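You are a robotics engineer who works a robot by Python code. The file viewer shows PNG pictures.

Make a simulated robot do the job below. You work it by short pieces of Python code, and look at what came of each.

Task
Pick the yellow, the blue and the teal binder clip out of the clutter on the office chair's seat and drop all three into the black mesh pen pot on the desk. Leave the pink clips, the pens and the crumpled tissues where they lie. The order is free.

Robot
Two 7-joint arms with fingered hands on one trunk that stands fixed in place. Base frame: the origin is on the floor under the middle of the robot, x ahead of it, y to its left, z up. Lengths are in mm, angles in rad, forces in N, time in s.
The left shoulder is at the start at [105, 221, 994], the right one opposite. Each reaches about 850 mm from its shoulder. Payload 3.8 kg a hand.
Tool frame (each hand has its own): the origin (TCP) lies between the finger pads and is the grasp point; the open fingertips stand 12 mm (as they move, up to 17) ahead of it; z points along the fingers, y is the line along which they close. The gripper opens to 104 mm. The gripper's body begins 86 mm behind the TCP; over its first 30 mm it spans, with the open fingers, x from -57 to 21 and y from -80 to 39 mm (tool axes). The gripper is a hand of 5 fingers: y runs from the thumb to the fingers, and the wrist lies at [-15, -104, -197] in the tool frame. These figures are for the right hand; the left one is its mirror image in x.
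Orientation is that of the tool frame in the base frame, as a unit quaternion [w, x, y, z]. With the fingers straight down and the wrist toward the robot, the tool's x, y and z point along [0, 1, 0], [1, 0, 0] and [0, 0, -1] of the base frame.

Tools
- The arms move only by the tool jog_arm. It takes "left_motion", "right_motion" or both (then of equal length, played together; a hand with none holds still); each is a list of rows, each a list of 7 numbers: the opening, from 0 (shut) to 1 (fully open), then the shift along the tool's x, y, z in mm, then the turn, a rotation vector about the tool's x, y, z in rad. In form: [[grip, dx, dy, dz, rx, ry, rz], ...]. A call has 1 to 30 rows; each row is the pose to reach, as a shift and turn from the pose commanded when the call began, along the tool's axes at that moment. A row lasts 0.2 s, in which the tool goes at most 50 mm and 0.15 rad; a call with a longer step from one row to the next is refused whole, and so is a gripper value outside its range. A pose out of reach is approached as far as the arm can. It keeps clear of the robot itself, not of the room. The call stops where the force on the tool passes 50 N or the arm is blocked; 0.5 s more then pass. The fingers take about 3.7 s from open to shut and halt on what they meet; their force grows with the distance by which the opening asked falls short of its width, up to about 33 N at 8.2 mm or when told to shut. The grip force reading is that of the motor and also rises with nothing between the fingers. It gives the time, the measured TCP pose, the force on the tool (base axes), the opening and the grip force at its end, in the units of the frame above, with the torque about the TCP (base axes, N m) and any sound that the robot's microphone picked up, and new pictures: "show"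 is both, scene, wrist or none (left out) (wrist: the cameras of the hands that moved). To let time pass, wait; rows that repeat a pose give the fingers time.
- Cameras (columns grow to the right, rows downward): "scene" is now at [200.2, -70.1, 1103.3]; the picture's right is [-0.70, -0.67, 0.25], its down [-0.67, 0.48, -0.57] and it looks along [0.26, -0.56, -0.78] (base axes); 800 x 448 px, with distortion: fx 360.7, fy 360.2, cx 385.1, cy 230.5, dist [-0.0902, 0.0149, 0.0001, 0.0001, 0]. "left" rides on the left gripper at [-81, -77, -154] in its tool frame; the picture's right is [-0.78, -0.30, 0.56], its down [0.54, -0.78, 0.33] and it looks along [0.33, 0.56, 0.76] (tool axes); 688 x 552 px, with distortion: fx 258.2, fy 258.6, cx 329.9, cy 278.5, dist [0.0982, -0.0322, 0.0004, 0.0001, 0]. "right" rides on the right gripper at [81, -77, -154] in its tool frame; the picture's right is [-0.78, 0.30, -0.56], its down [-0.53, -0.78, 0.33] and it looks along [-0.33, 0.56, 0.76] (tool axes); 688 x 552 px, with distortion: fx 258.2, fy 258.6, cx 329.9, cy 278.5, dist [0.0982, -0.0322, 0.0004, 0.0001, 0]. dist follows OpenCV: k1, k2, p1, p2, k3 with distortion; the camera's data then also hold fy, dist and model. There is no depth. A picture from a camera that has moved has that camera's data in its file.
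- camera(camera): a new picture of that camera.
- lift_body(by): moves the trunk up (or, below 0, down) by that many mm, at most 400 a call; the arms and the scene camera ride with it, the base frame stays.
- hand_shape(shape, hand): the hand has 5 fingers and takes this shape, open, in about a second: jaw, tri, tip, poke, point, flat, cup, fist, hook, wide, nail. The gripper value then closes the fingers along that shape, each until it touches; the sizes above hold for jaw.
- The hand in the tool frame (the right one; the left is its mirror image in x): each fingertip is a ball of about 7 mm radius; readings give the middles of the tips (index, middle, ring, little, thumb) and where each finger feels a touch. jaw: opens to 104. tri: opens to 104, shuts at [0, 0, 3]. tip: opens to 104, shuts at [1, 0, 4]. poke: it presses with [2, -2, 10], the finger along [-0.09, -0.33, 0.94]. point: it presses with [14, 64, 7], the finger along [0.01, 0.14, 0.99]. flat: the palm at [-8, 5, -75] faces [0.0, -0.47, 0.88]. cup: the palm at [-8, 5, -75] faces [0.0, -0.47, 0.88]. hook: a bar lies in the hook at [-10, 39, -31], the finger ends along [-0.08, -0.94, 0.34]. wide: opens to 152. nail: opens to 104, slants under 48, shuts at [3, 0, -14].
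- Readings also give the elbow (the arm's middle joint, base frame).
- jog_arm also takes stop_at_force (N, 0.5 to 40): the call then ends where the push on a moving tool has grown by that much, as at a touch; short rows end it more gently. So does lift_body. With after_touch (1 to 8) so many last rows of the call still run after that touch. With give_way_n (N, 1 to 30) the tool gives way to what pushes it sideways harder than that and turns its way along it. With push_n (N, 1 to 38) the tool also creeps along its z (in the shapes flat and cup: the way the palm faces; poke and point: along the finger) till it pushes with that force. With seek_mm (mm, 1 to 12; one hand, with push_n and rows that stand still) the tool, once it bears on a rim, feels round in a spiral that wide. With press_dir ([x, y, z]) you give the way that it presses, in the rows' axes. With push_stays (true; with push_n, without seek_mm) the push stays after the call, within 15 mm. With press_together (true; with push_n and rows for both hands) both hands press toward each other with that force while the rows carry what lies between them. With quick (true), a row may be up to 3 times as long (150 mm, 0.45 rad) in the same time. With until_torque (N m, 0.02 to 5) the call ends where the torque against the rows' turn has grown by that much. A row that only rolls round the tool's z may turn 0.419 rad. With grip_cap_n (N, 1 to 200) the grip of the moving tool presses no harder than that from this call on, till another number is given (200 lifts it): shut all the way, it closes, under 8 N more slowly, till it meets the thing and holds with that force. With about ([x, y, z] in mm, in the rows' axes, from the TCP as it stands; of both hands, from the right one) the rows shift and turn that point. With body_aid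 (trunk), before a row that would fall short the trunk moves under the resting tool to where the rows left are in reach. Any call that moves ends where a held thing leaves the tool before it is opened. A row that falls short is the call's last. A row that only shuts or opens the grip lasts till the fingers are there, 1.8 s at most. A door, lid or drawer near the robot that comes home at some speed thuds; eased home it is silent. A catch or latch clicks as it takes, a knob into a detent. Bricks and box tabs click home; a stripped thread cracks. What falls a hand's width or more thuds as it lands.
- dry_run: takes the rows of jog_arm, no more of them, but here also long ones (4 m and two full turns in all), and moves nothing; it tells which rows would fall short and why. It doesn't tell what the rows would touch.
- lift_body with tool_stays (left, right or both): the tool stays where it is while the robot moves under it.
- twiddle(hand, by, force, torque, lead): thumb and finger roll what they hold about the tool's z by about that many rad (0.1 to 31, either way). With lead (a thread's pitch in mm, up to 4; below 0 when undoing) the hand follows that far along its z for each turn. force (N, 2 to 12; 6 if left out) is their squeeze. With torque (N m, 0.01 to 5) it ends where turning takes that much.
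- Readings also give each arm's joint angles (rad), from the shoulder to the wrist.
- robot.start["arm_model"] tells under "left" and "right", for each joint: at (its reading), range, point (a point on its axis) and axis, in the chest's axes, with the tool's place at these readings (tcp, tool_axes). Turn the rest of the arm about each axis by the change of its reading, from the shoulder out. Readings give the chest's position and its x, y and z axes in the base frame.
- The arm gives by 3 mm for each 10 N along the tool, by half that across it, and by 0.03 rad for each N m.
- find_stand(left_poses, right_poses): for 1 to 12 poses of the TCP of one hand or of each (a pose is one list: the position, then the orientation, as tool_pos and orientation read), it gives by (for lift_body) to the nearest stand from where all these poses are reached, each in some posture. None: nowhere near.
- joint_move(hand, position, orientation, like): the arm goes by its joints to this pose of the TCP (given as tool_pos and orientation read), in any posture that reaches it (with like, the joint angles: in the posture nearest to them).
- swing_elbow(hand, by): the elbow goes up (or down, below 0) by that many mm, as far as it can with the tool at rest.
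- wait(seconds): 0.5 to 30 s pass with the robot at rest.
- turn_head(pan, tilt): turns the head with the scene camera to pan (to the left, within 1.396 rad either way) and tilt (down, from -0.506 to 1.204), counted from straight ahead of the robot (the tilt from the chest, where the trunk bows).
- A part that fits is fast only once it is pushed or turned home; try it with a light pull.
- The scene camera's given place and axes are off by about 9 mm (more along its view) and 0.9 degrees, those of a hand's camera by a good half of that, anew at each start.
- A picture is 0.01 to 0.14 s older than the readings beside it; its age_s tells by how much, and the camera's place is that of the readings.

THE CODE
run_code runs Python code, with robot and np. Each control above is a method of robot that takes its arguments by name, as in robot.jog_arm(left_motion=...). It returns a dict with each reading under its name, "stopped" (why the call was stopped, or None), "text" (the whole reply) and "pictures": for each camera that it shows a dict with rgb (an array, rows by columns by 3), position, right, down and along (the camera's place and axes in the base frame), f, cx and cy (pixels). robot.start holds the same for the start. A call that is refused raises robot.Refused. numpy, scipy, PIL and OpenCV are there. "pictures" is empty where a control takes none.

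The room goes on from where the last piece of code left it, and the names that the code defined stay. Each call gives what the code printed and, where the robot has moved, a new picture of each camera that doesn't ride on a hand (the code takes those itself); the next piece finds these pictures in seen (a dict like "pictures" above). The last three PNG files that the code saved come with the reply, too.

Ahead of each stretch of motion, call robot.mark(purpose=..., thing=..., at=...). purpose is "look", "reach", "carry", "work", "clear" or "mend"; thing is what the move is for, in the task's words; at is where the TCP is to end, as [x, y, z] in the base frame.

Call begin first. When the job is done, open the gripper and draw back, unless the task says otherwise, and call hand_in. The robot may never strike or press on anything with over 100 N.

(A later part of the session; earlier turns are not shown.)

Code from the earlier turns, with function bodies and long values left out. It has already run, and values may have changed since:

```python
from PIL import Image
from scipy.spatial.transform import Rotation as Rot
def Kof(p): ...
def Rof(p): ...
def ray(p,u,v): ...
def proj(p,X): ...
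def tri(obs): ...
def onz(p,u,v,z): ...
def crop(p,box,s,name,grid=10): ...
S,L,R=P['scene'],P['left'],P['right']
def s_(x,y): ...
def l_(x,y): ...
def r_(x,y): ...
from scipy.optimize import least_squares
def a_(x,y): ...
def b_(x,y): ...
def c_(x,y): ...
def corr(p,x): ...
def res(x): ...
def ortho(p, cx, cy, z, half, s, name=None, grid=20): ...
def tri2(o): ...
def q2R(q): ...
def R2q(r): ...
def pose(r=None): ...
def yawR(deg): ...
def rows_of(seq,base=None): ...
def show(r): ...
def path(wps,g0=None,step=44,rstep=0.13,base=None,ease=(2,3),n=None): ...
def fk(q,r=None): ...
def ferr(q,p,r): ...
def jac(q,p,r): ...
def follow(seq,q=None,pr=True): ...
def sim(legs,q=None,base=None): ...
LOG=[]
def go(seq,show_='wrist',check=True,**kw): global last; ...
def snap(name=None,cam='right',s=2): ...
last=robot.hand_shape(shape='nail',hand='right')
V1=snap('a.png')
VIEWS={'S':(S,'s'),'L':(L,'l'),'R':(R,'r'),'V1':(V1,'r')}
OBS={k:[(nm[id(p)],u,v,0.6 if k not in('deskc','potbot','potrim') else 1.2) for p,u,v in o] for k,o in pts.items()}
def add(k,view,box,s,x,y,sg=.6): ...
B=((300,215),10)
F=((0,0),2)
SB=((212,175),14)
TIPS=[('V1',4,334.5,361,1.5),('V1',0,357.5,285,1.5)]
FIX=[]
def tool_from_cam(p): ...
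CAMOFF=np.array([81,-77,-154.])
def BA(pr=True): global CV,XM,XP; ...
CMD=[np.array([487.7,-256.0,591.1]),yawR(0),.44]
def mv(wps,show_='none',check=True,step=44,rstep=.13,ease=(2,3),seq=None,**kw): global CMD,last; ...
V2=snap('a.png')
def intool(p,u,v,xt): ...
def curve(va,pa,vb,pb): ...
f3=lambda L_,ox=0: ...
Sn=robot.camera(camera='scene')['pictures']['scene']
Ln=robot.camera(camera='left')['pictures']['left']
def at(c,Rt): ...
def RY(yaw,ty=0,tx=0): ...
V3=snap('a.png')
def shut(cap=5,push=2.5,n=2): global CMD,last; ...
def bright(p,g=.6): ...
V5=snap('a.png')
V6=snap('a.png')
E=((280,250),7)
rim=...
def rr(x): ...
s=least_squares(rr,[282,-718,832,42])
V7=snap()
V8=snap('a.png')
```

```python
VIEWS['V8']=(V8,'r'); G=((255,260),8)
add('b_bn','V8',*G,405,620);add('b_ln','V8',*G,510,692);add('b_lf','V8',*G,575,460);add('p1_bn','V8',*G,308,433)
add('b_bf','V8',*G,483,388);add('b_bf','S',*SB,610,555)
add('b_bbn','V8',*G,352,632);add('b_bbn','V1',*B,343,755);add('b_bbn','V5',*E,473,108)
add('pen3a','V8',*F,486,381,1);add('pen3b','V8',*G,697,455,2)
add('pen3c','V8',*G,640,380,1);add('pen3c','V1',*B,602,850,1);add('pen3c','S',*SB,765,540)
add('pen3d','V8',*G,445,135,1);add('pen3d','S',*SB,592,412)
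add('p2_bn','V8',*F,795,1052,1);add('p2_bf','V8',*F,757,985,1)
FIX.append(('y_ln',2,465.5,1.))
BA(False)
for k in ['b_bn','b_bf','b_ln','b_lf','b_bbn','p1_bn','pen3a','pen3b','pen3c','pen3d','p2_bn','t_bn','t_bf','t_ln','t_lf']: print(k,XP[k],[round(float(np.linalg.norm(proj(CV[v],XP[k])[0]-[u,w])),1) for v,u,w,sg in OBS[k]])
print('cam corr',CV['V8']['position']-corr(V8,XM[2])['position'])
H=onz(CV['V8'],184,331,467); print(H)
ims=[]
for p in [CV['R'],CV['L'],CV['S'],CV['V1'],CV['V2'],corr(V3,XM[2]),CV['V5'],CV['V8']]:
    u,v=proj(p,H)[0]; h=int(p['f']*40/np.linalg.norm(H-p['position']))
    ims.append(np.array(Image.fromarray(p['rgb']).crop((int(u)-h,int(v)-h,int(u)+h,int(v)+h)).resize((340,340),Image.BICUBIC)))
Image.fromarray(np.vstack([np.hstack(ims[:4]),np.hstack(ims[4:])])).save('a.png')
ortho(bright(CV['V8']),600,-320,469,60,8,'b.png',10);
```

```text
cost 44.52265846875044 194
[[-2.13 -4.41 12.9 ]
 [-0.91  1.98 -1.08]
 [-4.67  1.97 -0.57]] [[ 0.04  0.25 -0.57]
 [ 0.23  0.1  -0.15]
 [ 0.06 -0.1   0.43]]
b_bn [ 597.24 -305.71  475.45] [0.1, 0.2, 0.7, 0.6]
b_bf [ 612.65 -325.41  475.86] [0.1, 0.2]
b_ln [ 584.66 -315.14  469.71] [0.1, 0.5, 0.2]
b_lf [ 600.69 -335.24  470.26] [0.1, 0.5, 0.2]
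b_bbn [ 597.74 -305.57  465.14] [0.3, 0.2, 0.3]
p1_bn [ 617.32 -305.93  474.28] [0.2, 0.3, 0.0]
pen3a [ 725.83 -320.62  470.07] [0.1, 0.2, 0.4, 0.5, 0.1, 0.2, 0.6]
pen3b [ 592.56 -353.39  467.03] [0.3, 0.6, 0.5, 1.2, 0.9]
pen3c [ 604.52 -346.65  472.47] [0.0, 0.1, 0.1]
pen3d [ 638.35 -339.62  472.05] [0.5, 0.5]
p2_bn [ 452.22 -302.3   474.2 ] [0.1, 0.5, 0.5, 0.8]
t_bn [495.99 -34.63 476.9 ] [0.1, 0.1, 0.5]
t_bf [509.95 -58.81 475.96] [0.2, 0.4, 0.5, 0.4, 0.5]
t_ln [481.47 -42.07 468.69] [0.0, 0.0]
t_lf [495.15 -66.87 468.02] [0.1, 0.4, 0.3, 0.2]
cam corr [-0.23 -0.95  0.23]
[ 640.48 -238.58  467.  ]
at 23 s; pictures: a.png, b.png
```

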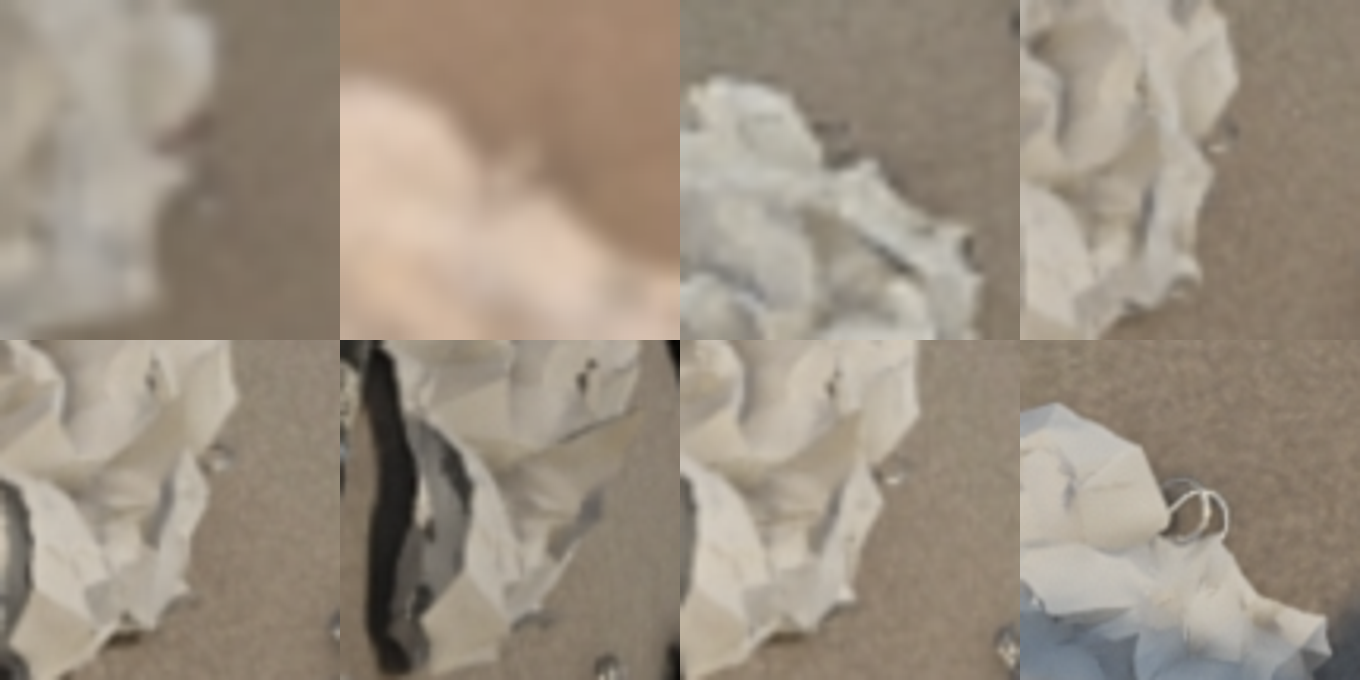

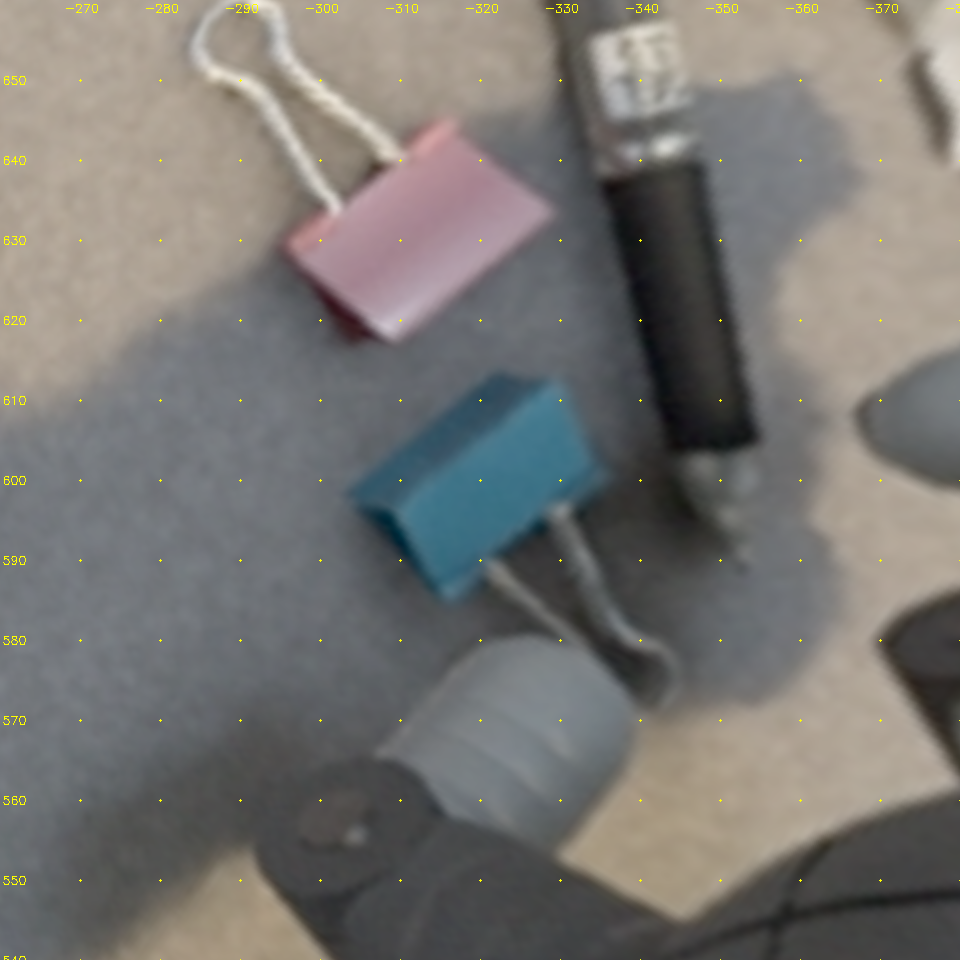

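```python
allv=[V1,V2,V3,V5,V6,V7,V8]
RC_=Rot.concatenate([p['tool'][1].inv()*Rot.from_matrix(Rof(p).T) for p in allv]); RCT=RC_.mean(); print(np.degrees((RCT.inv()*RC_).magnitude()))
def toolR(p): return Rot.from_matrix(Rof(p).T)*RCT.inv()
print([ (toolR(p).inv().apply(p['position']-p['tool'][0])).round(1) for p in allv])
def tool_from_cam(p): return p['position']-toolR(p).apply(CAMOFF)
def actual(v):
    p=VIEWS[v][0]; c0=corr(p,XM[2]); c1=CV[v]; dR=Rof(c1).T@Rof(c0)
    return c1['position']+dR@(tool_from_cam(p)-c0['position']), Rot.from_matrix(dR)*toolR(p)
pa,ra=actual('V8'); off=pa-CMD[0]; print('off',off,np.degrees((ra*CMD[1].inv()).as_rotvec()))
TIPC=np.array([2.2,-.45,-14.5]); Rb=yawR(-52)
cb=np.array([599.8,-317.0,487.5])-off
robot.mark(purpose='reach',thing='blue binder clip',at=[598,-319,458])
mv([(at(cb,Rb),Rb,.285)],step=14,ease=(1,2))
V9=snap(); crop(bright(V9),(285,255,395,365),10,'b.png');
```

```text
[0.05 0.16 0.21 0.15 0.11 0.14 0.18]
[array([  82.4,  -78.3, -153.2]), array([  82.5,  -76.6, -155.3]), array([  80.9,  -76.8, -156. ]), array([  82.6,  -77.3, -154.8]), array([  80.8,  -75.2, -155.6]), array([  83.6,  -77.8, -154.3]), array([  83.4,  -79.2, -154.6])]
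off [0.83 1.04 0.41] [-0.3   0.21 -0.09]
4 rows; stopped: None
time_s: 24.4
right_tool_pos: [597.6, -319.6, 472.7]
right_orientation: [0.0, 0.944, 0.329, 0.001]
right_force: [0.7, -0.3, -0.6]
right_torque: [0.0, 0.02, 0.0]
right_finger_gap: 30.3
right_finger_force: 0.0
right_shape: nail
right_fingertips: [[1.5, 21.6, -13.8], [-8.9, -4.4, -47.1], [-24.7, -6.8, -56.5], [-36.2, -9.2, -61.7], [2.2, -21.3, -14.3]]
right_joint angles: [0.625, 0.394, -0.428, 1.311, -0.157, -1.234, 1.333]
right_elbow: [206.3, -323.0, 738.5]
right joints allow a turn about the tool's z of: [1.047, -2.269]
at 24 s; pictures: scene, b.png
```

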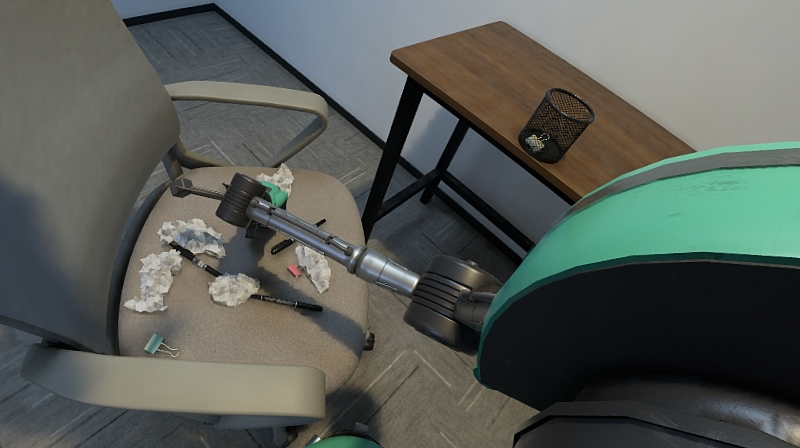

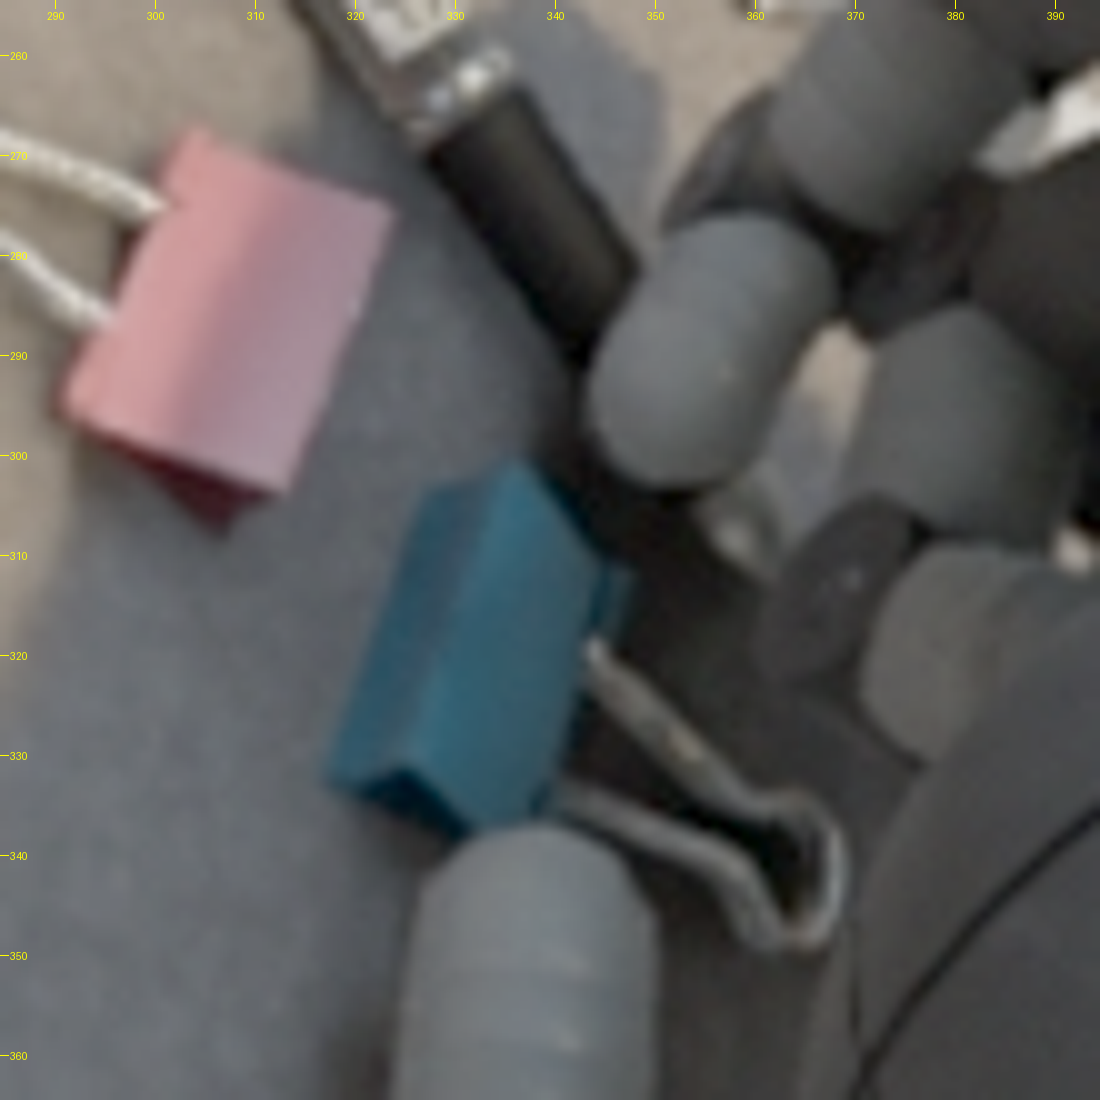

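```python
VIEWS['V9']=(V9,'r'); G9=((285,255),10)
add('b_bn','V9',*G9,412,765);add('b_bf','V9',*G9,517,455);add('b_lf','V9',*G9,632,572);add('b_bbn','V9',*G9,322,780);add('p1_bn','V9',*G9,285,495);add('pen3d','V9',*G9,472,115,1)
TIPS+= [('V9',4,338.2,348,1.5),('V9',0,353,293.5,1.5)]
BA(False)
pa,ra=actual('V9'); print(pa,pa-CMD[0])
for k in ['b_bn','b_bf','b_ln','b_lf','b_bbn','pen3c','pen3d']: print(k,XP[k],ra.inv().apply(XP[k]-pa))
pa5,ra5=actual('V5')
# check of the hand-eye fit on the held yellow clip (ends were felt at y=+16,-16.4)
print(intool(V5,280+578/7-.5,250+380/7-.5,-6.5),intool(V5,280+500/7-.5,250+676/7-.5,-6.5))
```

```text
cost 46.06019804051471 210
[[-2.38 -4.37 12.82]
 [-1.    1.9  -1.06]
 [-4.91  1.76 -0.36]] [[ 0.02  0.24 -0.59]
 [ 0.21  0.11 -0.15]
 [ 0.05 -0.13  0.41]]
[ 598.03 -318.59  472.16] [ 0.51  1.17 -0.43]
b_bn [ 597.63 -305.76  475.42] [  7.62 -10.32  -3.27]
b_bf [ 613.3  -325.6   475.59] [ 7.67 14.96 -3.41]
b_ln [ 585.21 -315.29  469.47] [ -8.04 -10.52   2.68]
b_lf [ 601.34 -335.49  470.1 ] [-7.85 15.33  2.08]
b_bbn [ 598.39 -305.71  464.75] [ 8.24 -9.91  7.4 ]
pen3c [ 605.07 -346.81  472.25] [-11.92  26.53  -0.06]
pen3d [ 639.08 -339.89  471.39] [19.09 42.12  0.82]
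[ -6.5   16.55 -16.05] [ -6.5  -16.41 -16.63]
at 24 s; pictures: none, as the robot has not moved
```

```python
p0=CMD[0]+CMD[1].apply([.8,.5,0])
mv(None,seq=[(p0-[0,0,d],Rb,CMD[2]) for d in (2.5,5.5,8.5,11,13,15,17)],stop_at_force=3)
V10=snap(); crop(bright(V10),(295,245,405,355),10,'b.png'); print(tool_from_cam(V10))
```

```text
7 rows; stopped: stopped in row 5 (right hand): the force on the tool changed by as much as was asked; the commanded pose now lies on the row's line, as far along as the tool got
time_s: 25.8
right_tool_pos: [597.5, -320.1, 464.3]
right_orientation: [0.0, 0.945, 0.326, 0.001]
right_force: [-0.7, -0.2, 1.3]
right_torque: [-0.03, -0.01, 0.01]
right_finger_gap: 29.8
right_finger_force: 0.0
right_shape: nail
right_fingertips: [[1.5, 21.6, -13.8], [-8.9, -4.4, -47.1], [-25.2, -8.4, -56.0], [-36.2, -9.2, -61.7], [2.2, -21.3, -14.3]]
right_touch: [[1.1, 32.1, -10.5], -, -, -, -]
right_joint angles: [0.63, 0.386, -0.429, 1.281, -0.166, -1.211, 1.34]
right_elbow: [210.4, -321.4, 737.7]
right joints allow a turn about the tool's z of: [1.047, -2.094]
stopped in row 5 (right hand): the force on the tool changed by as much as was asked; the commanded pose now lies on the row's line, as far along as the tool got
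[ 598.46 -319.28  466.59]
at 26 s; pictures: scene, b.png
```

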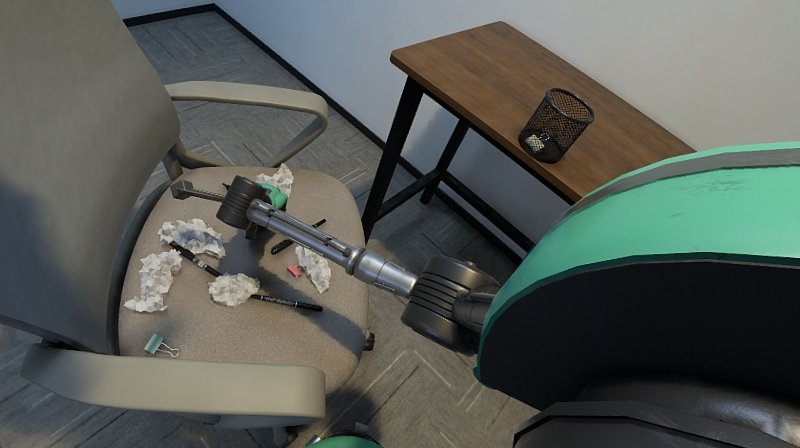

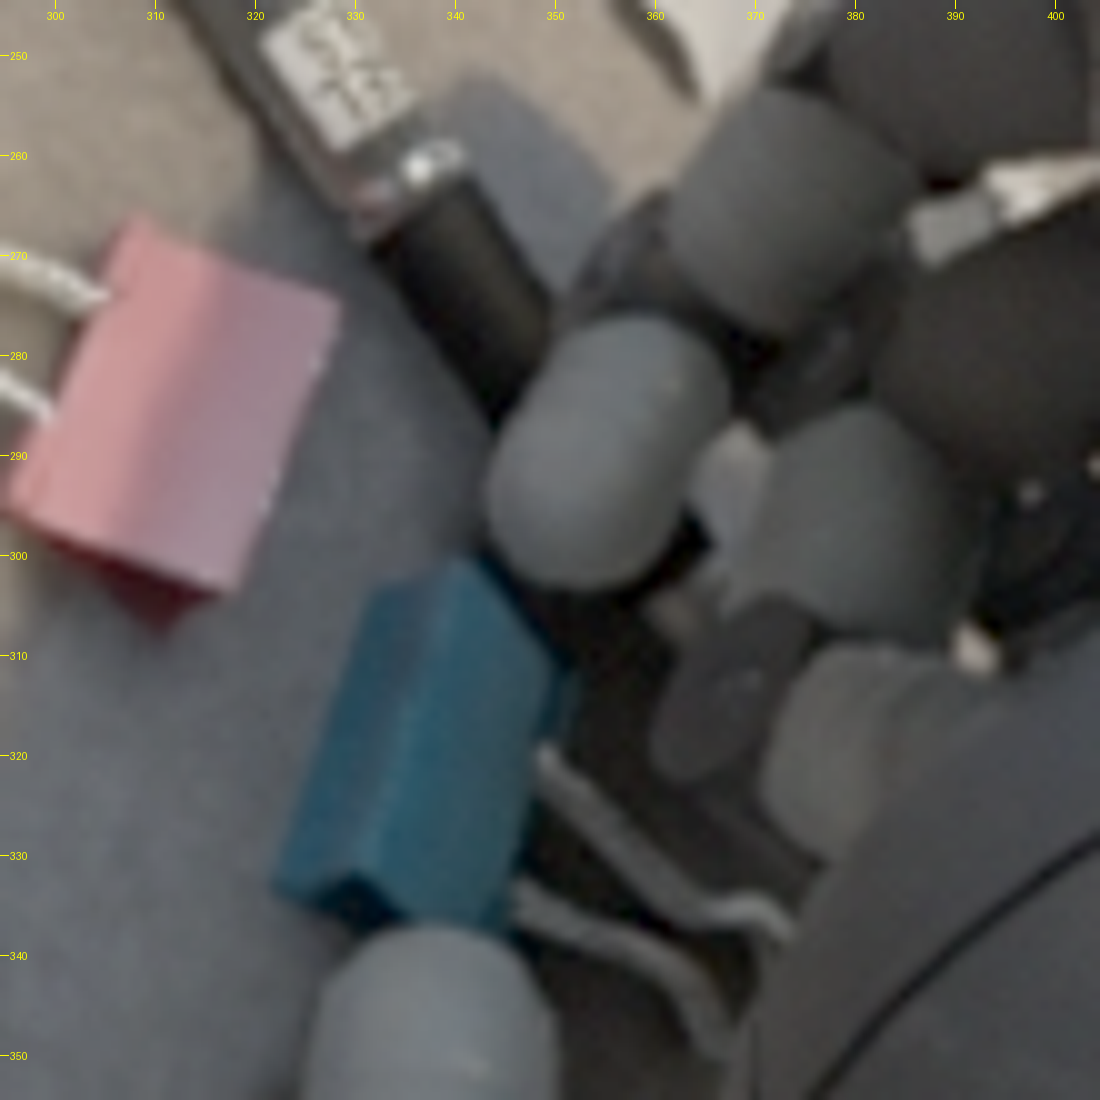

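```python
robot.mark(purpose='work',thing='blue binder clip (slide it clear of the pen)',at=[583,-303,466])
CMD[0]=np.array([p0[0],p0[1],464.8]); pb=CMD[0].copy(); g=CMD[2]
seq=[(pb+Rb.apply([dx,dy,dz]),Rb,gg) for dx,dy,dz,gg in [(-.3,-.5,-1,g),(-1.2,-4,-1,g),(-2,-9,-.7,g),(-2,-14,-.5,g),(-2,-19,-.5,g),(-2,-22,-.5,g),(-2,-22.5,-.5,.345)]]
mv(None,seq=seq,check=False)
V11=snap(); crop(bright(V11),(285,235,405,365),9,'b.png'); print(tool_from_cam(V11))
```

```text
7 rows; stopped: None
time_s: 27.7
right_tool_pos: [583.2, -304.3, 465.8]
right_orientation: [0.0, 0.945, 0.326, 0.0]
right_force: [0.6, 0.3, 0.1]
right_torque: [0.02, 0.01, 0.0]
right_finger_gap: 35.4
right_finger_force: 0.0
right_shape: nail
right_fingertips: [[2.1, 25.4, -11.9], [-8.9, -4.4, -47.1], [-25.2, -8.4, -56.0], [-36.2, -9.2, -61.7], [2.2, -25.8, -16.0]]
right_joint angles: [0.581, 0.379, -0.436, 1.358, -0.192, -1.255, 1.365]
right_elbow: [197.0, -318.1, 731.4]
right joints allow a turn about the tool's z of: [1.222, -2.443]
[ 584.9  -302.55  466.13]
at 28 s; pictures: scene, b.png
```

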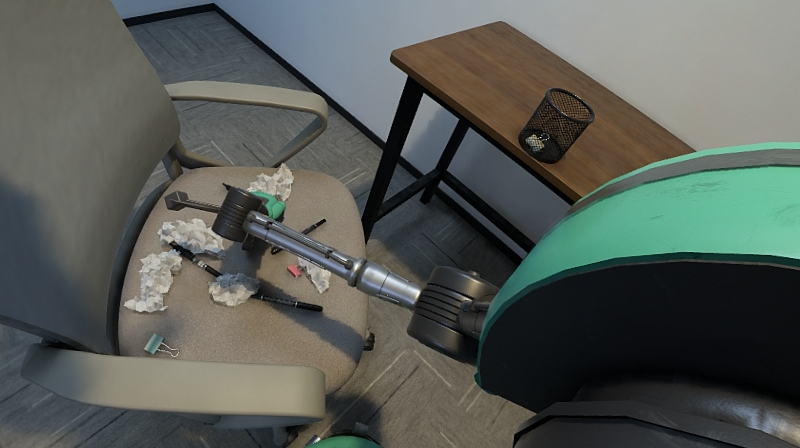

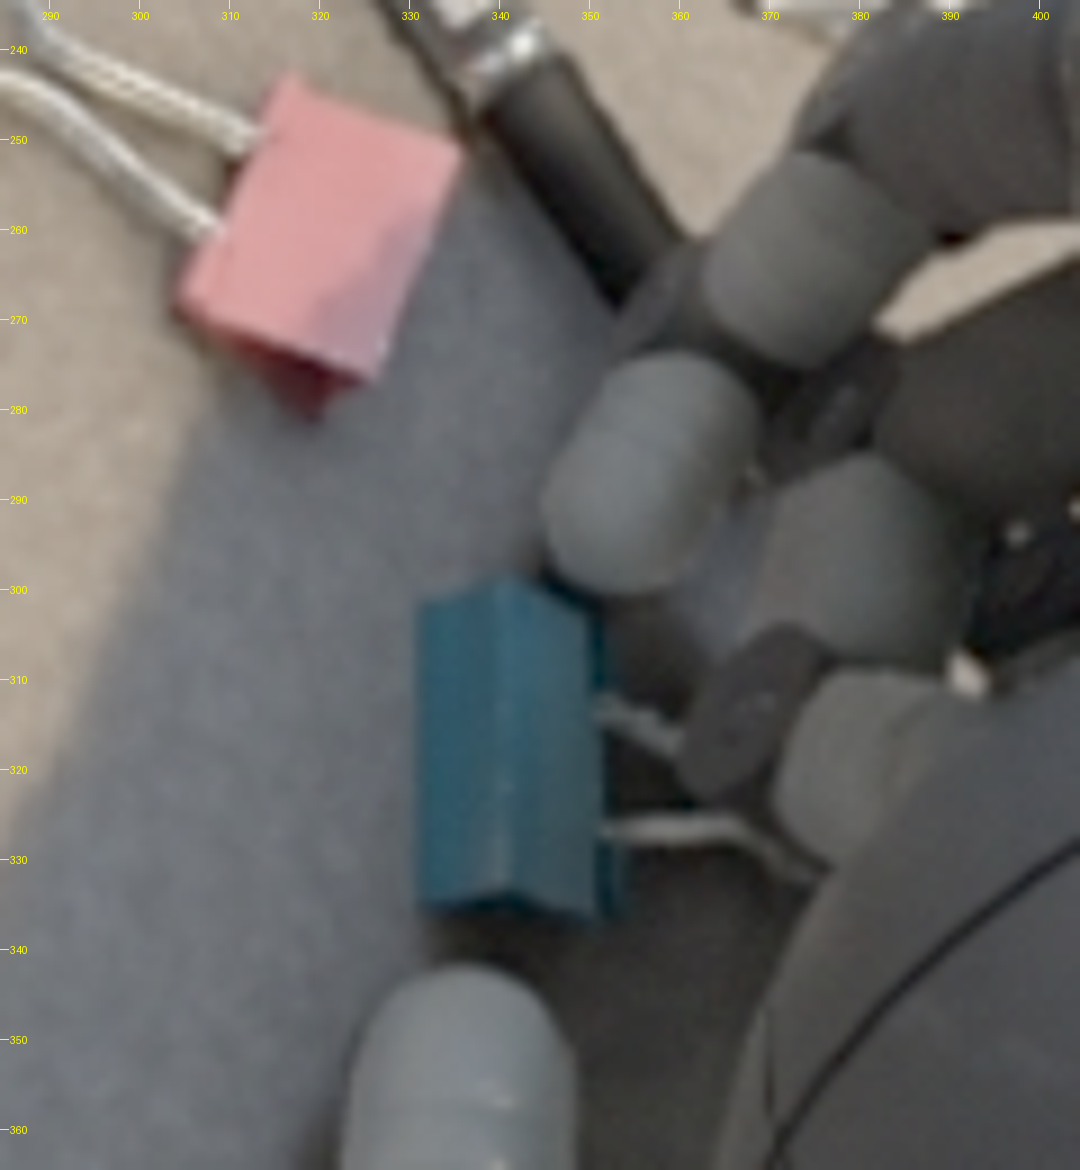

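```python
VIEWS['V11']=(V11,'r'); G11=((285,235),9)
add('p1_bn','V11',*G11,374,383);add('p1_bf','V11',*G11,466,150);add('p1_bf','V9',*G9,397,207);add('p1_bf','V8',*G,388,212)
add('p1_ln','V11',*G11,175,303);add('p1_ln','V9',*G9,57,410);add('p1_ln','V8',*G,137,380)
add('p1_lf','V11',*G11,290,70);add('p1_lf','V9',*G9,192,122);add('p1_lf','V8',*G,232,156)
add('p1_bb','V11',*G11,313,425);add('p1_bb','V9',*G9,222,538);add('p1_bb','V8',*G,263,458)
BA(False); pa,ra=actual('V11'); print(pa,pa-CMD[0])
def pz(v,box,s,x,y,z): return onz(CV[v],box[0]+x/s-.5,box[1]+y/s-.5,z)
Bq={k:pz('V11',*G11,x,y,z) for k,x,y,z in [('bn',510,892,475.5),('bf',505,575,475.5),('bbn',418,908,464.7),('bbf',415,603,464.7),('ln',628,918,469.7),('lf',608,615,469.7)]}
for k,v in Bq.items(): print(k,v,ra.inv().apply(v-pa))
for a,b_2 in [('bn','bf'),('bbn','bbf'),('ln','lf')]:
    d=Bq[b_2]-Bq[a]; print(np.linalg.norm(d),np.degrees(np.arctan2(d[1],d[0])))
print('pen',pz('V11',*G11,518,85,471.4))
```

```text
cost 47.21672616411737 224
[[-2.38 -4.4  12.81]
 [-1.    1.88 -1.05]
 [-4.91  1.77 -0.31]] [[ 0.02  0.24 -0.6 ]
 [ 0.2   0.11 -0.15]
 [ 0.05 -0.13  0.41]]
[ 584.56 -302.56  466.05] [1.53 0.59 0.75]
bn [ 578.11 -296.13  475.5 ] [-1.08 -9.03 -9.46]
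bf [ 599.63 -308.97  475.5 ] [ 7.9  14.37 -9.42]
bbn [ 579.01 -295.48  464.7 ] [ 0.02 -8.99  1.34]
bbf [ 600.65 -308.    464.7 ] [ 9.28 14.23  1.38]
ln [ 570.57 -310.34  469.7 ] [-15.8   -2.54  -3.68]
lf [ 592.8  -322.49  469.7 ] [-5.84 20.76 -3.64]
25.06609006268343 -30.810396602389925
24.995717171570355 -30.05380383708104
25.334425322888087 -28.654401099746945
pen [ 639.04 -338.63  471.4 ]
at 28 s; pictures: none, as the robot has not moved
```

```python
TIPC=np.array([2.15,-.2,-14.3]); off=np.array([1.,.9,0])
c0=CMD[0]+CMD[1].apply(TIPC); c1=np.array([585.0,-304.8,c0[2]])-off; g=CMD[2]
robot.mark(purpose='reach',thing='blue binder clip',at=[583,-307,458])
seq=[(at(c0+(c1-c0)*f-[0,0,d],yawR(-52+17.5*f)),yawR(-52+17.5*f),g) for f,d in [(.25,0),(.6,.7),(.9,2),(1,3.5),(1,5.5),(1,7.5),(1,9.5),(1,11.5)]]
mv(None,seq=seq,stop_at_force=3)
V12=snap(); crop(bright(V12),(285,235,405,365),9,'b.png'); print(tool_from_cam(V12))
```

```text
8 rows; stopped: stopped in row 8 (right hand): the force on the tool changed by as much as was asked; the commanded pose now lies on the row's line, as far along as the tool got
time_s: 30.0
right_tool_pos: [584.0, -306.9, 458.4]
right_orientation: [0.001, 0.886, 0.464, 0.0]
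right_force: [0.3, 0.8, 1.1]
right_torque: [-0.03, -0.03, 0.02]
right_finger_gap: 36.3
right_finger_force: 0.0
right_shape: nail
right_fingertips: [[1.7, 25.3, -13.7], [-8.9, -4.4, -47.1], [-25.2, -8.4, -56.0], [-36.2, -9.2, -61.7], [2.2, -25.8, -16.0]]
right_touch: [[5.0, 22.0, -6.1], -, -, -, -]
right_joint angles: [0.536, 0.485, -0.463, 1.398, -0.061, -1.049, 1.136]
right_elbow: [182.7, -344.5, 739.7]
right joints allow a turn about the tool's z of: [1.396, -1.047]
stopped in row 8 (right hand): the force on the tool changed by as much as was asked; the commanded pose now lies on the row's line, as far along as the tool got
[ 583.91 -306.15  459.35]
at 30 s; pictures: scene, b.png
```

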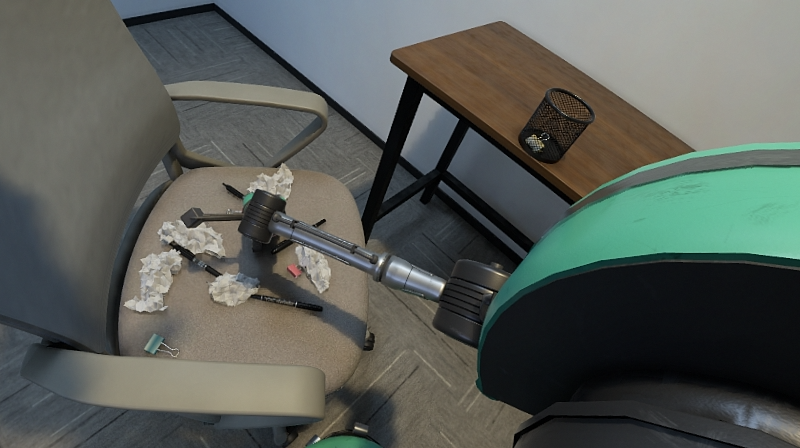

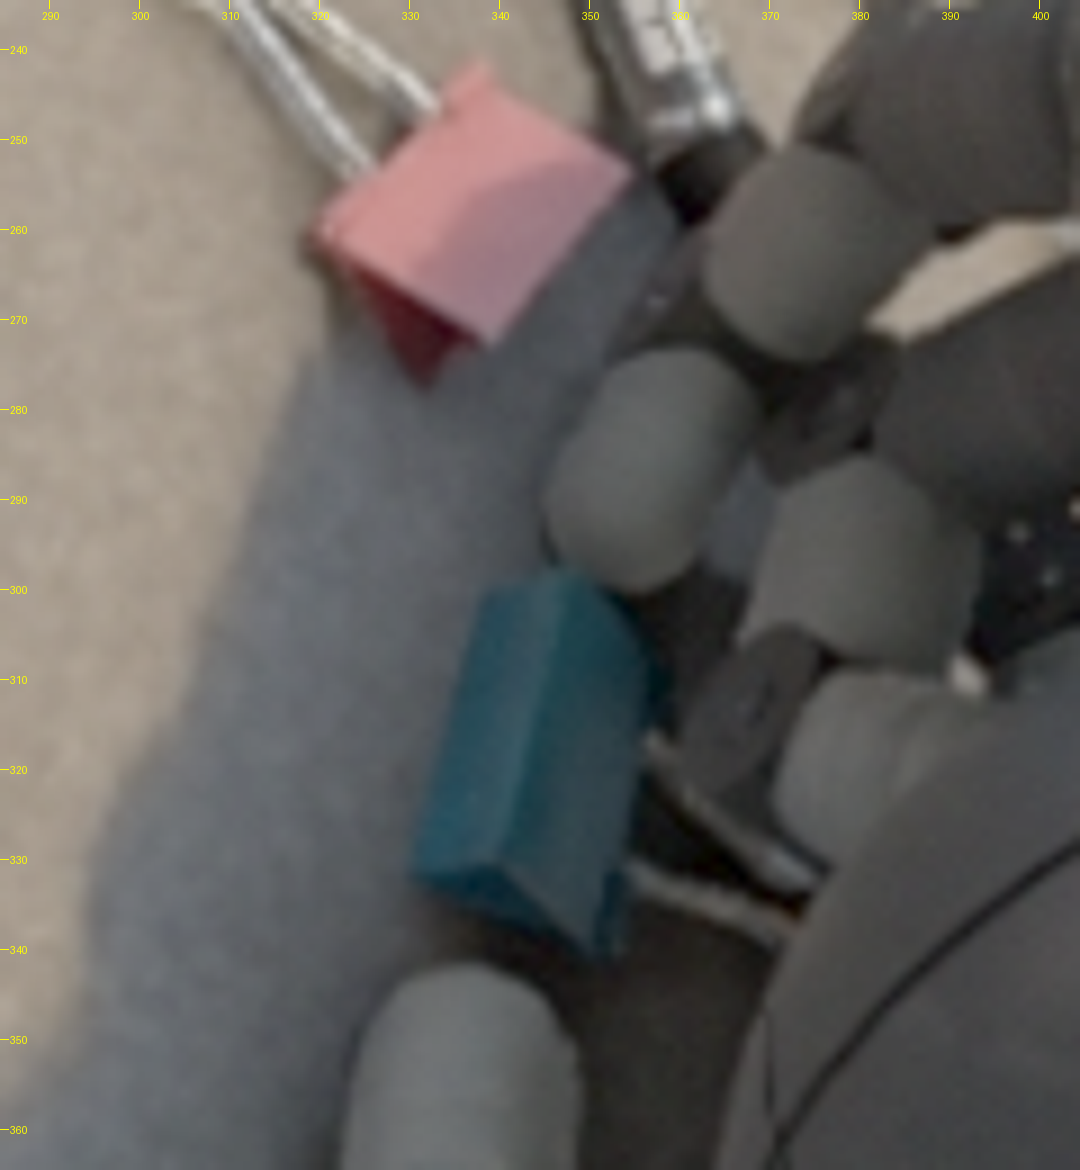

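```python
def intoolz(p,box,s,x,y,zt):
    c=corr(p,XM[2]); o,d=ray(c,box[0]+x/s-.5,box[1]+y/s-.5); Rt=toolR(p); o=Rt.inv().apply(o-tool_from_cam(p)); d=Rt.inv().apply(d); return o+d*(zt-o[2])/d[2]
bn=intoolz(V12,*G11,495,862,-16.6); bf=intoolz(V12,*G11,562,568,-16.6); print(bn,bf)
dx=float(np.clip((bn[0]+bf[0])/2-7.0,-2,2)); dy=float(np.clip((bn[1]+bf[1])/2,-2.5,2.5)); print(dx,dy)
def shut(cap=5,push=2.5,d=(0,0,0),rz=0):
    global last,CMD
    dn=CMD[1].inv().apply([0,0,-1.])
    r=robot.jog_arm(right_motion=[[0,*d,0,0,rz]]*2,grip_cap_n=cap,push_n=push,press_dir=[float(v) for v in dn]); last=r; LOG.append(r)
    print(r['stopped']); print('\n'.join(l for l in r['text'].split('\n') if not l.startswith(('left_','trunk','chest','head')))); CMD=[CMD[0]+CMD[1].apply(d),CMD[1]*Rot.from_rotvec([0,0,rz]),0]
CMD[0]=np.array([seq[-1][0][0],seq[-1][0][1],458.3])
shut(push=2,d=(dx,dy,0),rz=-.05)
V13=snap(); crop(bright(V13),(285,235,405,365),9,'b.png'); print(tool_from_cam(V13))
```

```text
[  5.13 -11.24 -16.6 ] [  7.23  13.09 -16.6 ]
-0.8211164077651105 0.9225528423135003
None
time_s: 30.9
right_tool_pos: [582.9, -309.3, 457.1]
right_orientation: [0.002, 0.872, 0.489, -0.001]
right_force: [0.4, -0.1, 1.9]
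right_torque: [0.04, 0.02, 0.05]
right_finger_gap: 21.9
right_finger_force: 4.7
right_shape: nail
right_fingertips: [[2.8, 16.0, -13.8], [-8.9, -4.4, -47.1], [-25.2, -8.4, -56.0], [-36.2, -9.2, -61.7], [1.8, -21.4, -15.1]]
right_touch: [[3.6, 11.3, -11.1], -, -, -, [3.0, -14.2, -15.3]]
right_joint angles: [0.532, 0.51, -0.468, 1.403, -0.026, -1.009, 1.086]
right_elbow: [179.9, -352.9, 742.6]
right joints allow a turn about the tool's z of: [1.571, -0.873]
[ 583.54 -308.92  459.19]
at 31 s; pictures: scene, b.png
```

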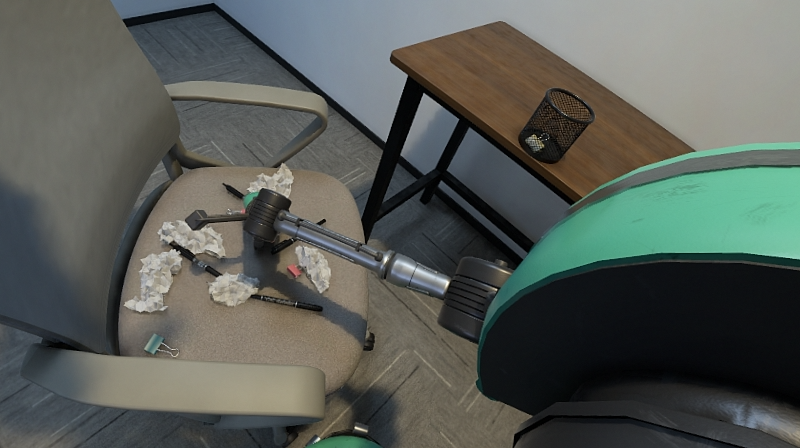

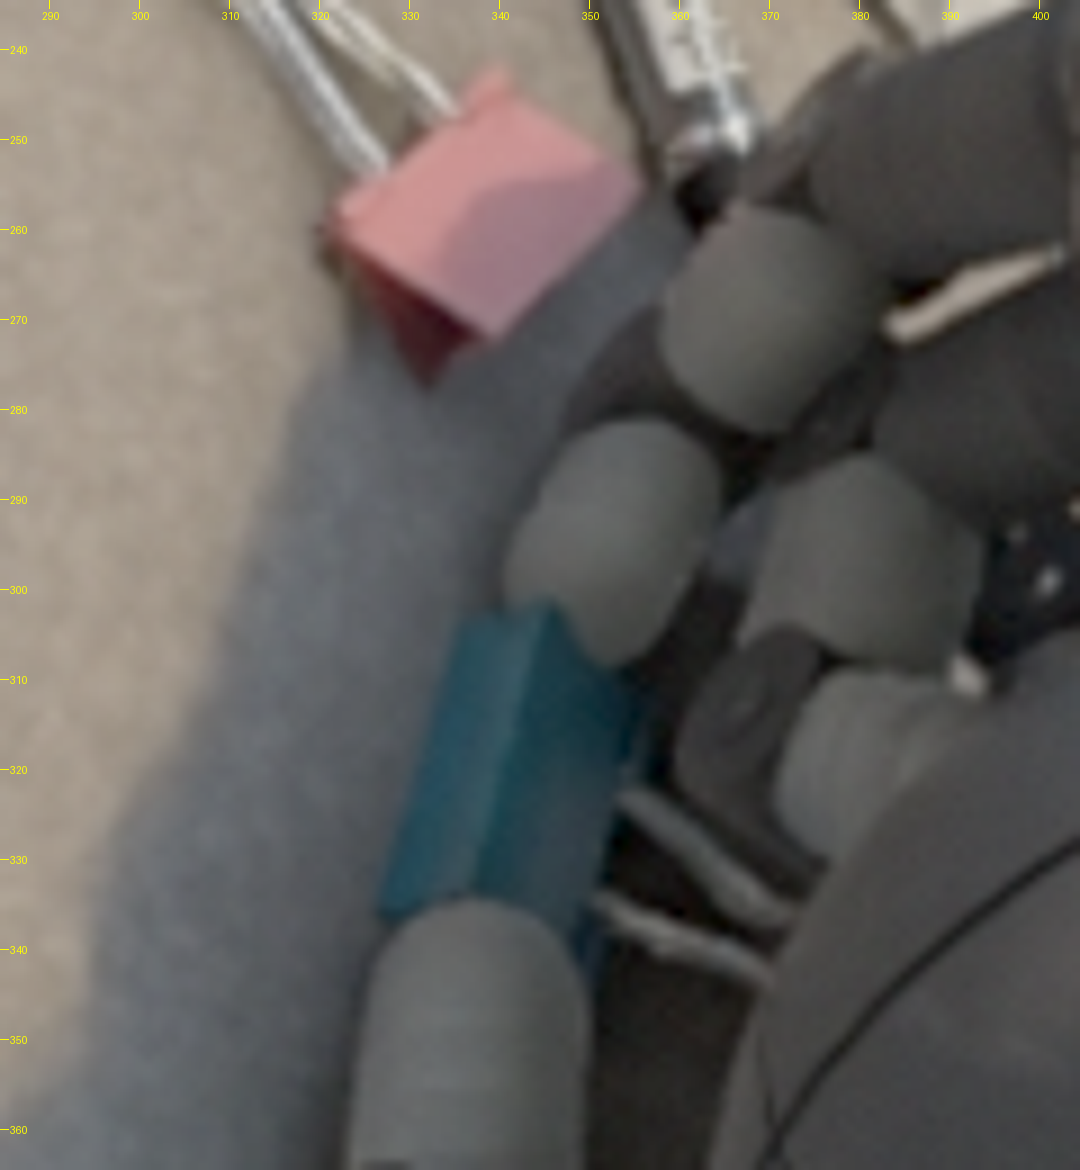

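```python
robot.mark(purpose='carry',thing='blue binder clip',at=[285,-711,833])
pb=CMD[0].copy(); Rb=CMD[1]
mv(None,seq=[(pb+np.array(d),Rb,0) for d in [(0,0,5),(0,0,13),(0,0,21),(-2,-2,31),(-7,-6,43),(-13,-11,54)]])
V14=snap(); crop(bright(V14),(255,235,405,385),7,'b.png');
```

```text
6 rows; stopped: None
time_s: 32.6
right_tool_pos: [568.8, -320.5, 511.7]
right_orientation: [0.001, 0.873, 0.488, -0.001]
right_force: [-0.8, 0.6, -0.6]
right_torque: [-0.02, 0.03, 0.02]
right_finger_gap: 19.5
right_finger_force: 5.1
right_shape: nail
right_fingertips: [[2.9, 16.7, -12.7], [-9.0, -2.8, -56.7], [-25.2, -6.5, -64.6], [-37.6, -6.0, -68.6], [1.2, -18.5, -14.6]]
right_touch: [[1.2, 11.9, -11.1], -, -, -, [1.0, -12.4, -14.2]]
right_joint angles: [0.464, 0.602, -0.4, 1.628, 0.051, -1.145, 1.049]
right_elbow: [162.0, -375.8, 751.7]
right joints allow a turn about the tool's z of: [2.094, -2.443]
at 33 s; pictures: scene, b.png
```

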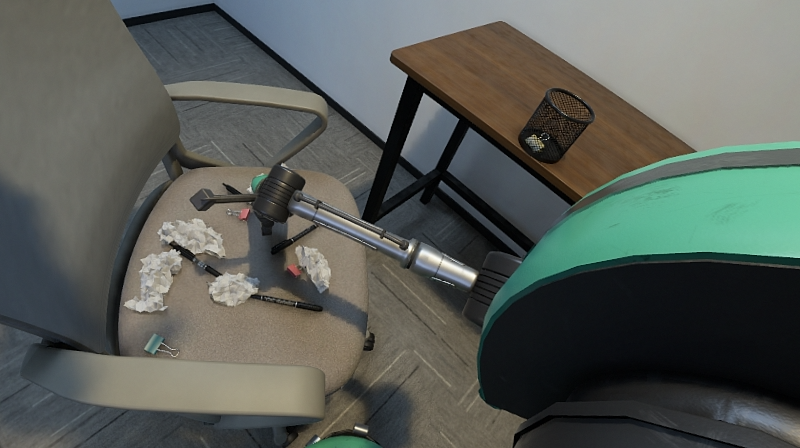

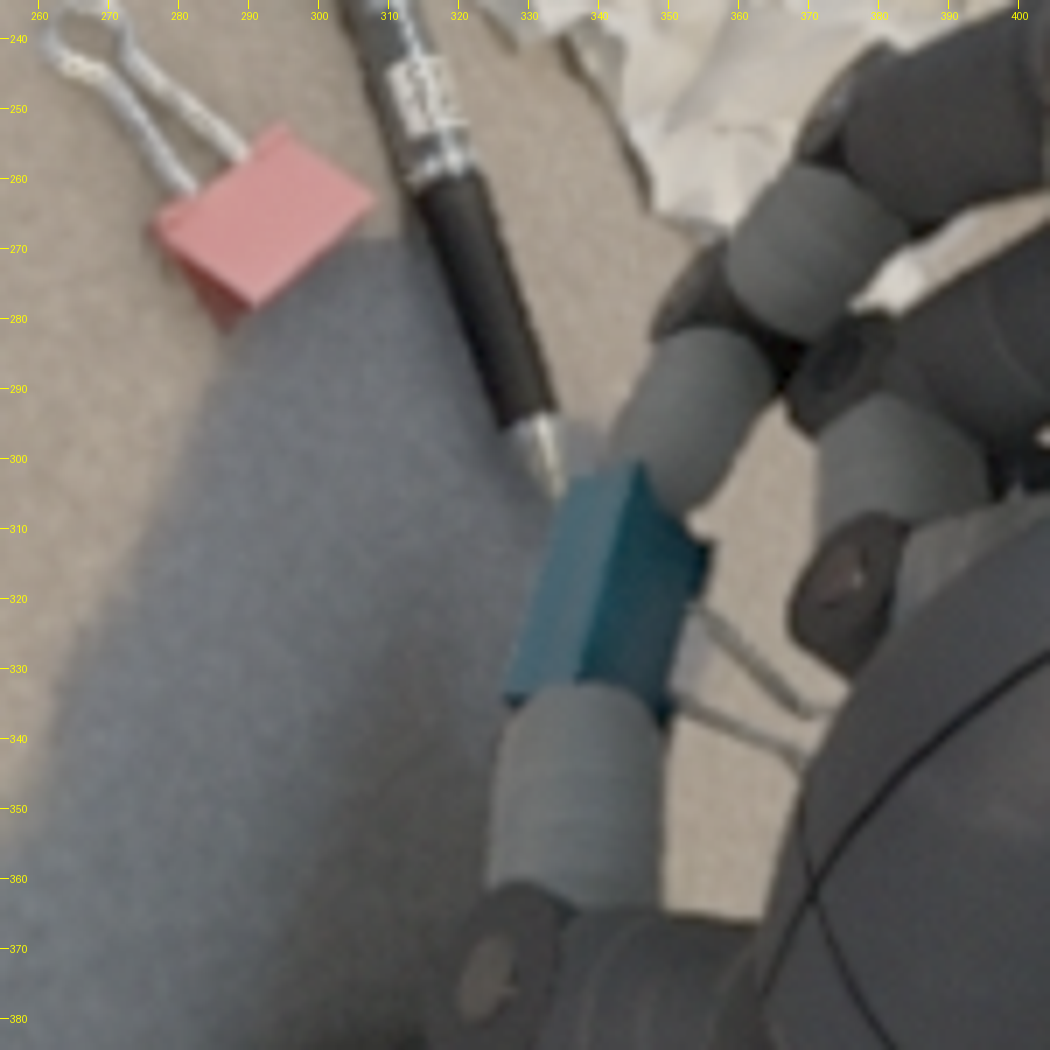

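```python
def in_tool_v(c,pa,ra,u,v,ax,val):
    o,d=ray(c,u,v); o=ra.inv().apply(o-pa); d=ra.inv().apply(d); return o+d*(val-o[ax])/d[ax]
pa,ra=actual('V6')
for k,(x_,y_),xt in [('DIP',(465,352),10),('PIP',(476,243),12),('MCP',(610,150),14),('greenfront',(625,150),18),('greentop',(650,102),0),('greentop2',(760,78),-10),('thumbIP',(672,535),11),('thumbMCP',(800,425),14),('clipcorner',(482,412),12)]:
    print(k,in_tool_v(CV['S'],pa,ra,500+x_/6-.5,y_/6-.5,0,xt))
pa,ra=actual('V2'); Sn2=corr(Sn,XM[0]); Ln2=corr(Ln,XM[1])
for k,s_p,l_p in [('idx PIP',(195,320),(250,205)),('green idx corner',(222,350),(283,272)),('green ring corner',(400,218),(440,203)),('little corner',(468,205),(512,195)),('logo',(455,315),(505,345))]:
    X,e=tri([(Sn2,215+s_p[0]/7-.5,195+s_p[1]/7-.5),(Ln2,480+l_p[0]/6-.5,290+l_p[1]/6-.5)]); print(k,ra.inv().apply(X-pa),e)
Sside=f3([(0,945),(70,970),(140,997),(210,1025),(270,1050)]); Rside=f3([(0,240),(50,380),(100,495),(130,560),(152,598),(175,610)]); Lside=f3([(205,1125),(300,1143),(400,1163),(450,1172),(478,1165)],270)
print('side S-R',curve('S',Sside,'R',Rside)); print('side L-R',curve('L',Lside,'R',Rside))
Vbot=[(x/2-.5,y/2-.5) for x,y in [(0,186),(100,186),(200,190),(300,197),(400,208),(500,224),(600,246),(700,280),(770,305)]]
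Rbot=f3([(175,610),(200,610),(250,598),(330,585),(420,576),(520,573),(620,578),(700,590),(770,600)])
print('bottom V1-R',curve('V1',Vbot,'R',Rbot))
Sbot=f3([(322,1060),(318,980),(325,880),(350,760),(400,620),(460,510),(530,425)])
print('bottom V1-S',curve('V1',Vbot,'S',Sbot))
Lbot=f3([(482,1160),(478,1080),(483,980),(503,870),(540,765),(580,710)],270)
print('bottom V1-L',curve('V1',Vbot,'L',Lbot))
crop(bright(R),(0,130,130,290),7,'a.png'); crop(bright(L),(370,350,500,440),9,'b.png');
```

```text
DIP [ 10.    32.04 -16.81]
PIP [ 12.    46.71 -38.82]
MCP [ 14.    26.91 -74.55]
greenfront [ 18.    20.58 -77.57]
greentop [  0.    34.62 -84.24]
greentop2 [-10.    19.17 -99.6 ]
thumbIP [ 11.   -49.14 -18.85]
thumbMCP [ 14.   -58.9  -55.95]
clipcorner [12.   15.72 -9.61]
idx PIP [  2.04  59.93 -41.37] [0.23 0.23]
green idx corner [ 12.7   30.17 -73.4 ] [0.16 0.16]
green ring corner [-37.74  26.84 -86.99] [0.21 0.21]
little corner [-54.79  20.65 -84.45] [0.56 0.56]
logo [ -16.33  -20.75 -119.78] [0.33 0.33]
side S-R [[503.73  36.69 710.34   0.15]
 [499.19  29.65 685.58   0.18]
 [494.12  22.41 657.58   0.09]
 [489.33  14.82 622.73   0.06]
 [486.68   8.44 584.47   0.02]]
side L-R [[616.29 202.   604.66  13.86]
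 [529.08  68.43 738.04   0.03]
 [504.66  36.05 644.53   0.04]
 [491.9   17.44 592.7    0.03]
 [493.42   4.59 550.5    0.02]]
bottom V1-R [[ 530.35   -9.13  536.4     0.08]
 [ 552.5   -20.24  535.34    0.  ]
 [ 577.62  -33.52  534.24    0.08]
 [ 603.35  -52.5   537.18    0.  ]
 [ 634.2   -76.34  539.54    0.21]
 [ 672.01 -107.26  540.82    0.23]
 [ 710.88 -150.33  546.21    0.15]
 [ 761.69 -210.97  546.13    0.08]
 [ 805.61 -266.76  546.27    0.2 ]]
bottom V1-S [[ 526.14  -14.71  543.41    0.12]
 [ 547.32  -25.6   542.66    0.08]
 [ 571.88  -38.19  541.41    0.11]
 [ 597.66  -55.83  542.94    0.18]
 [ 630.04  -77.68  542.99    0.25]
 [ 664.52 -108.66  546.39    0.25]
 [ 712.33 -150.25  545.45    0.19]
 [ 773.45 -212.14  539.61    0.06]
 [ 803.36 -266.6   547.3     0.2 ]]
bottom V1-L [[ 526.47  -14.33  543.02    0.05]
 [ 547.93  -25.16  542.      0.08]
 [ 570.47  -39.39  543.06    0.12]
 [ 596.07  -56.69  544.74    0.23]
 [ 629.26  -78.11  543.95    0.09]
 [ 664.91 -108.54  546.28    0.23]
 [ 715.34 -149.99  543.38    0.12]
 [ 774.34 -212.16  539.14    0.13]
 [ 803.58 -266.62  547.15    0.16]]
at 33 s; pictures: a.png, b.png
```

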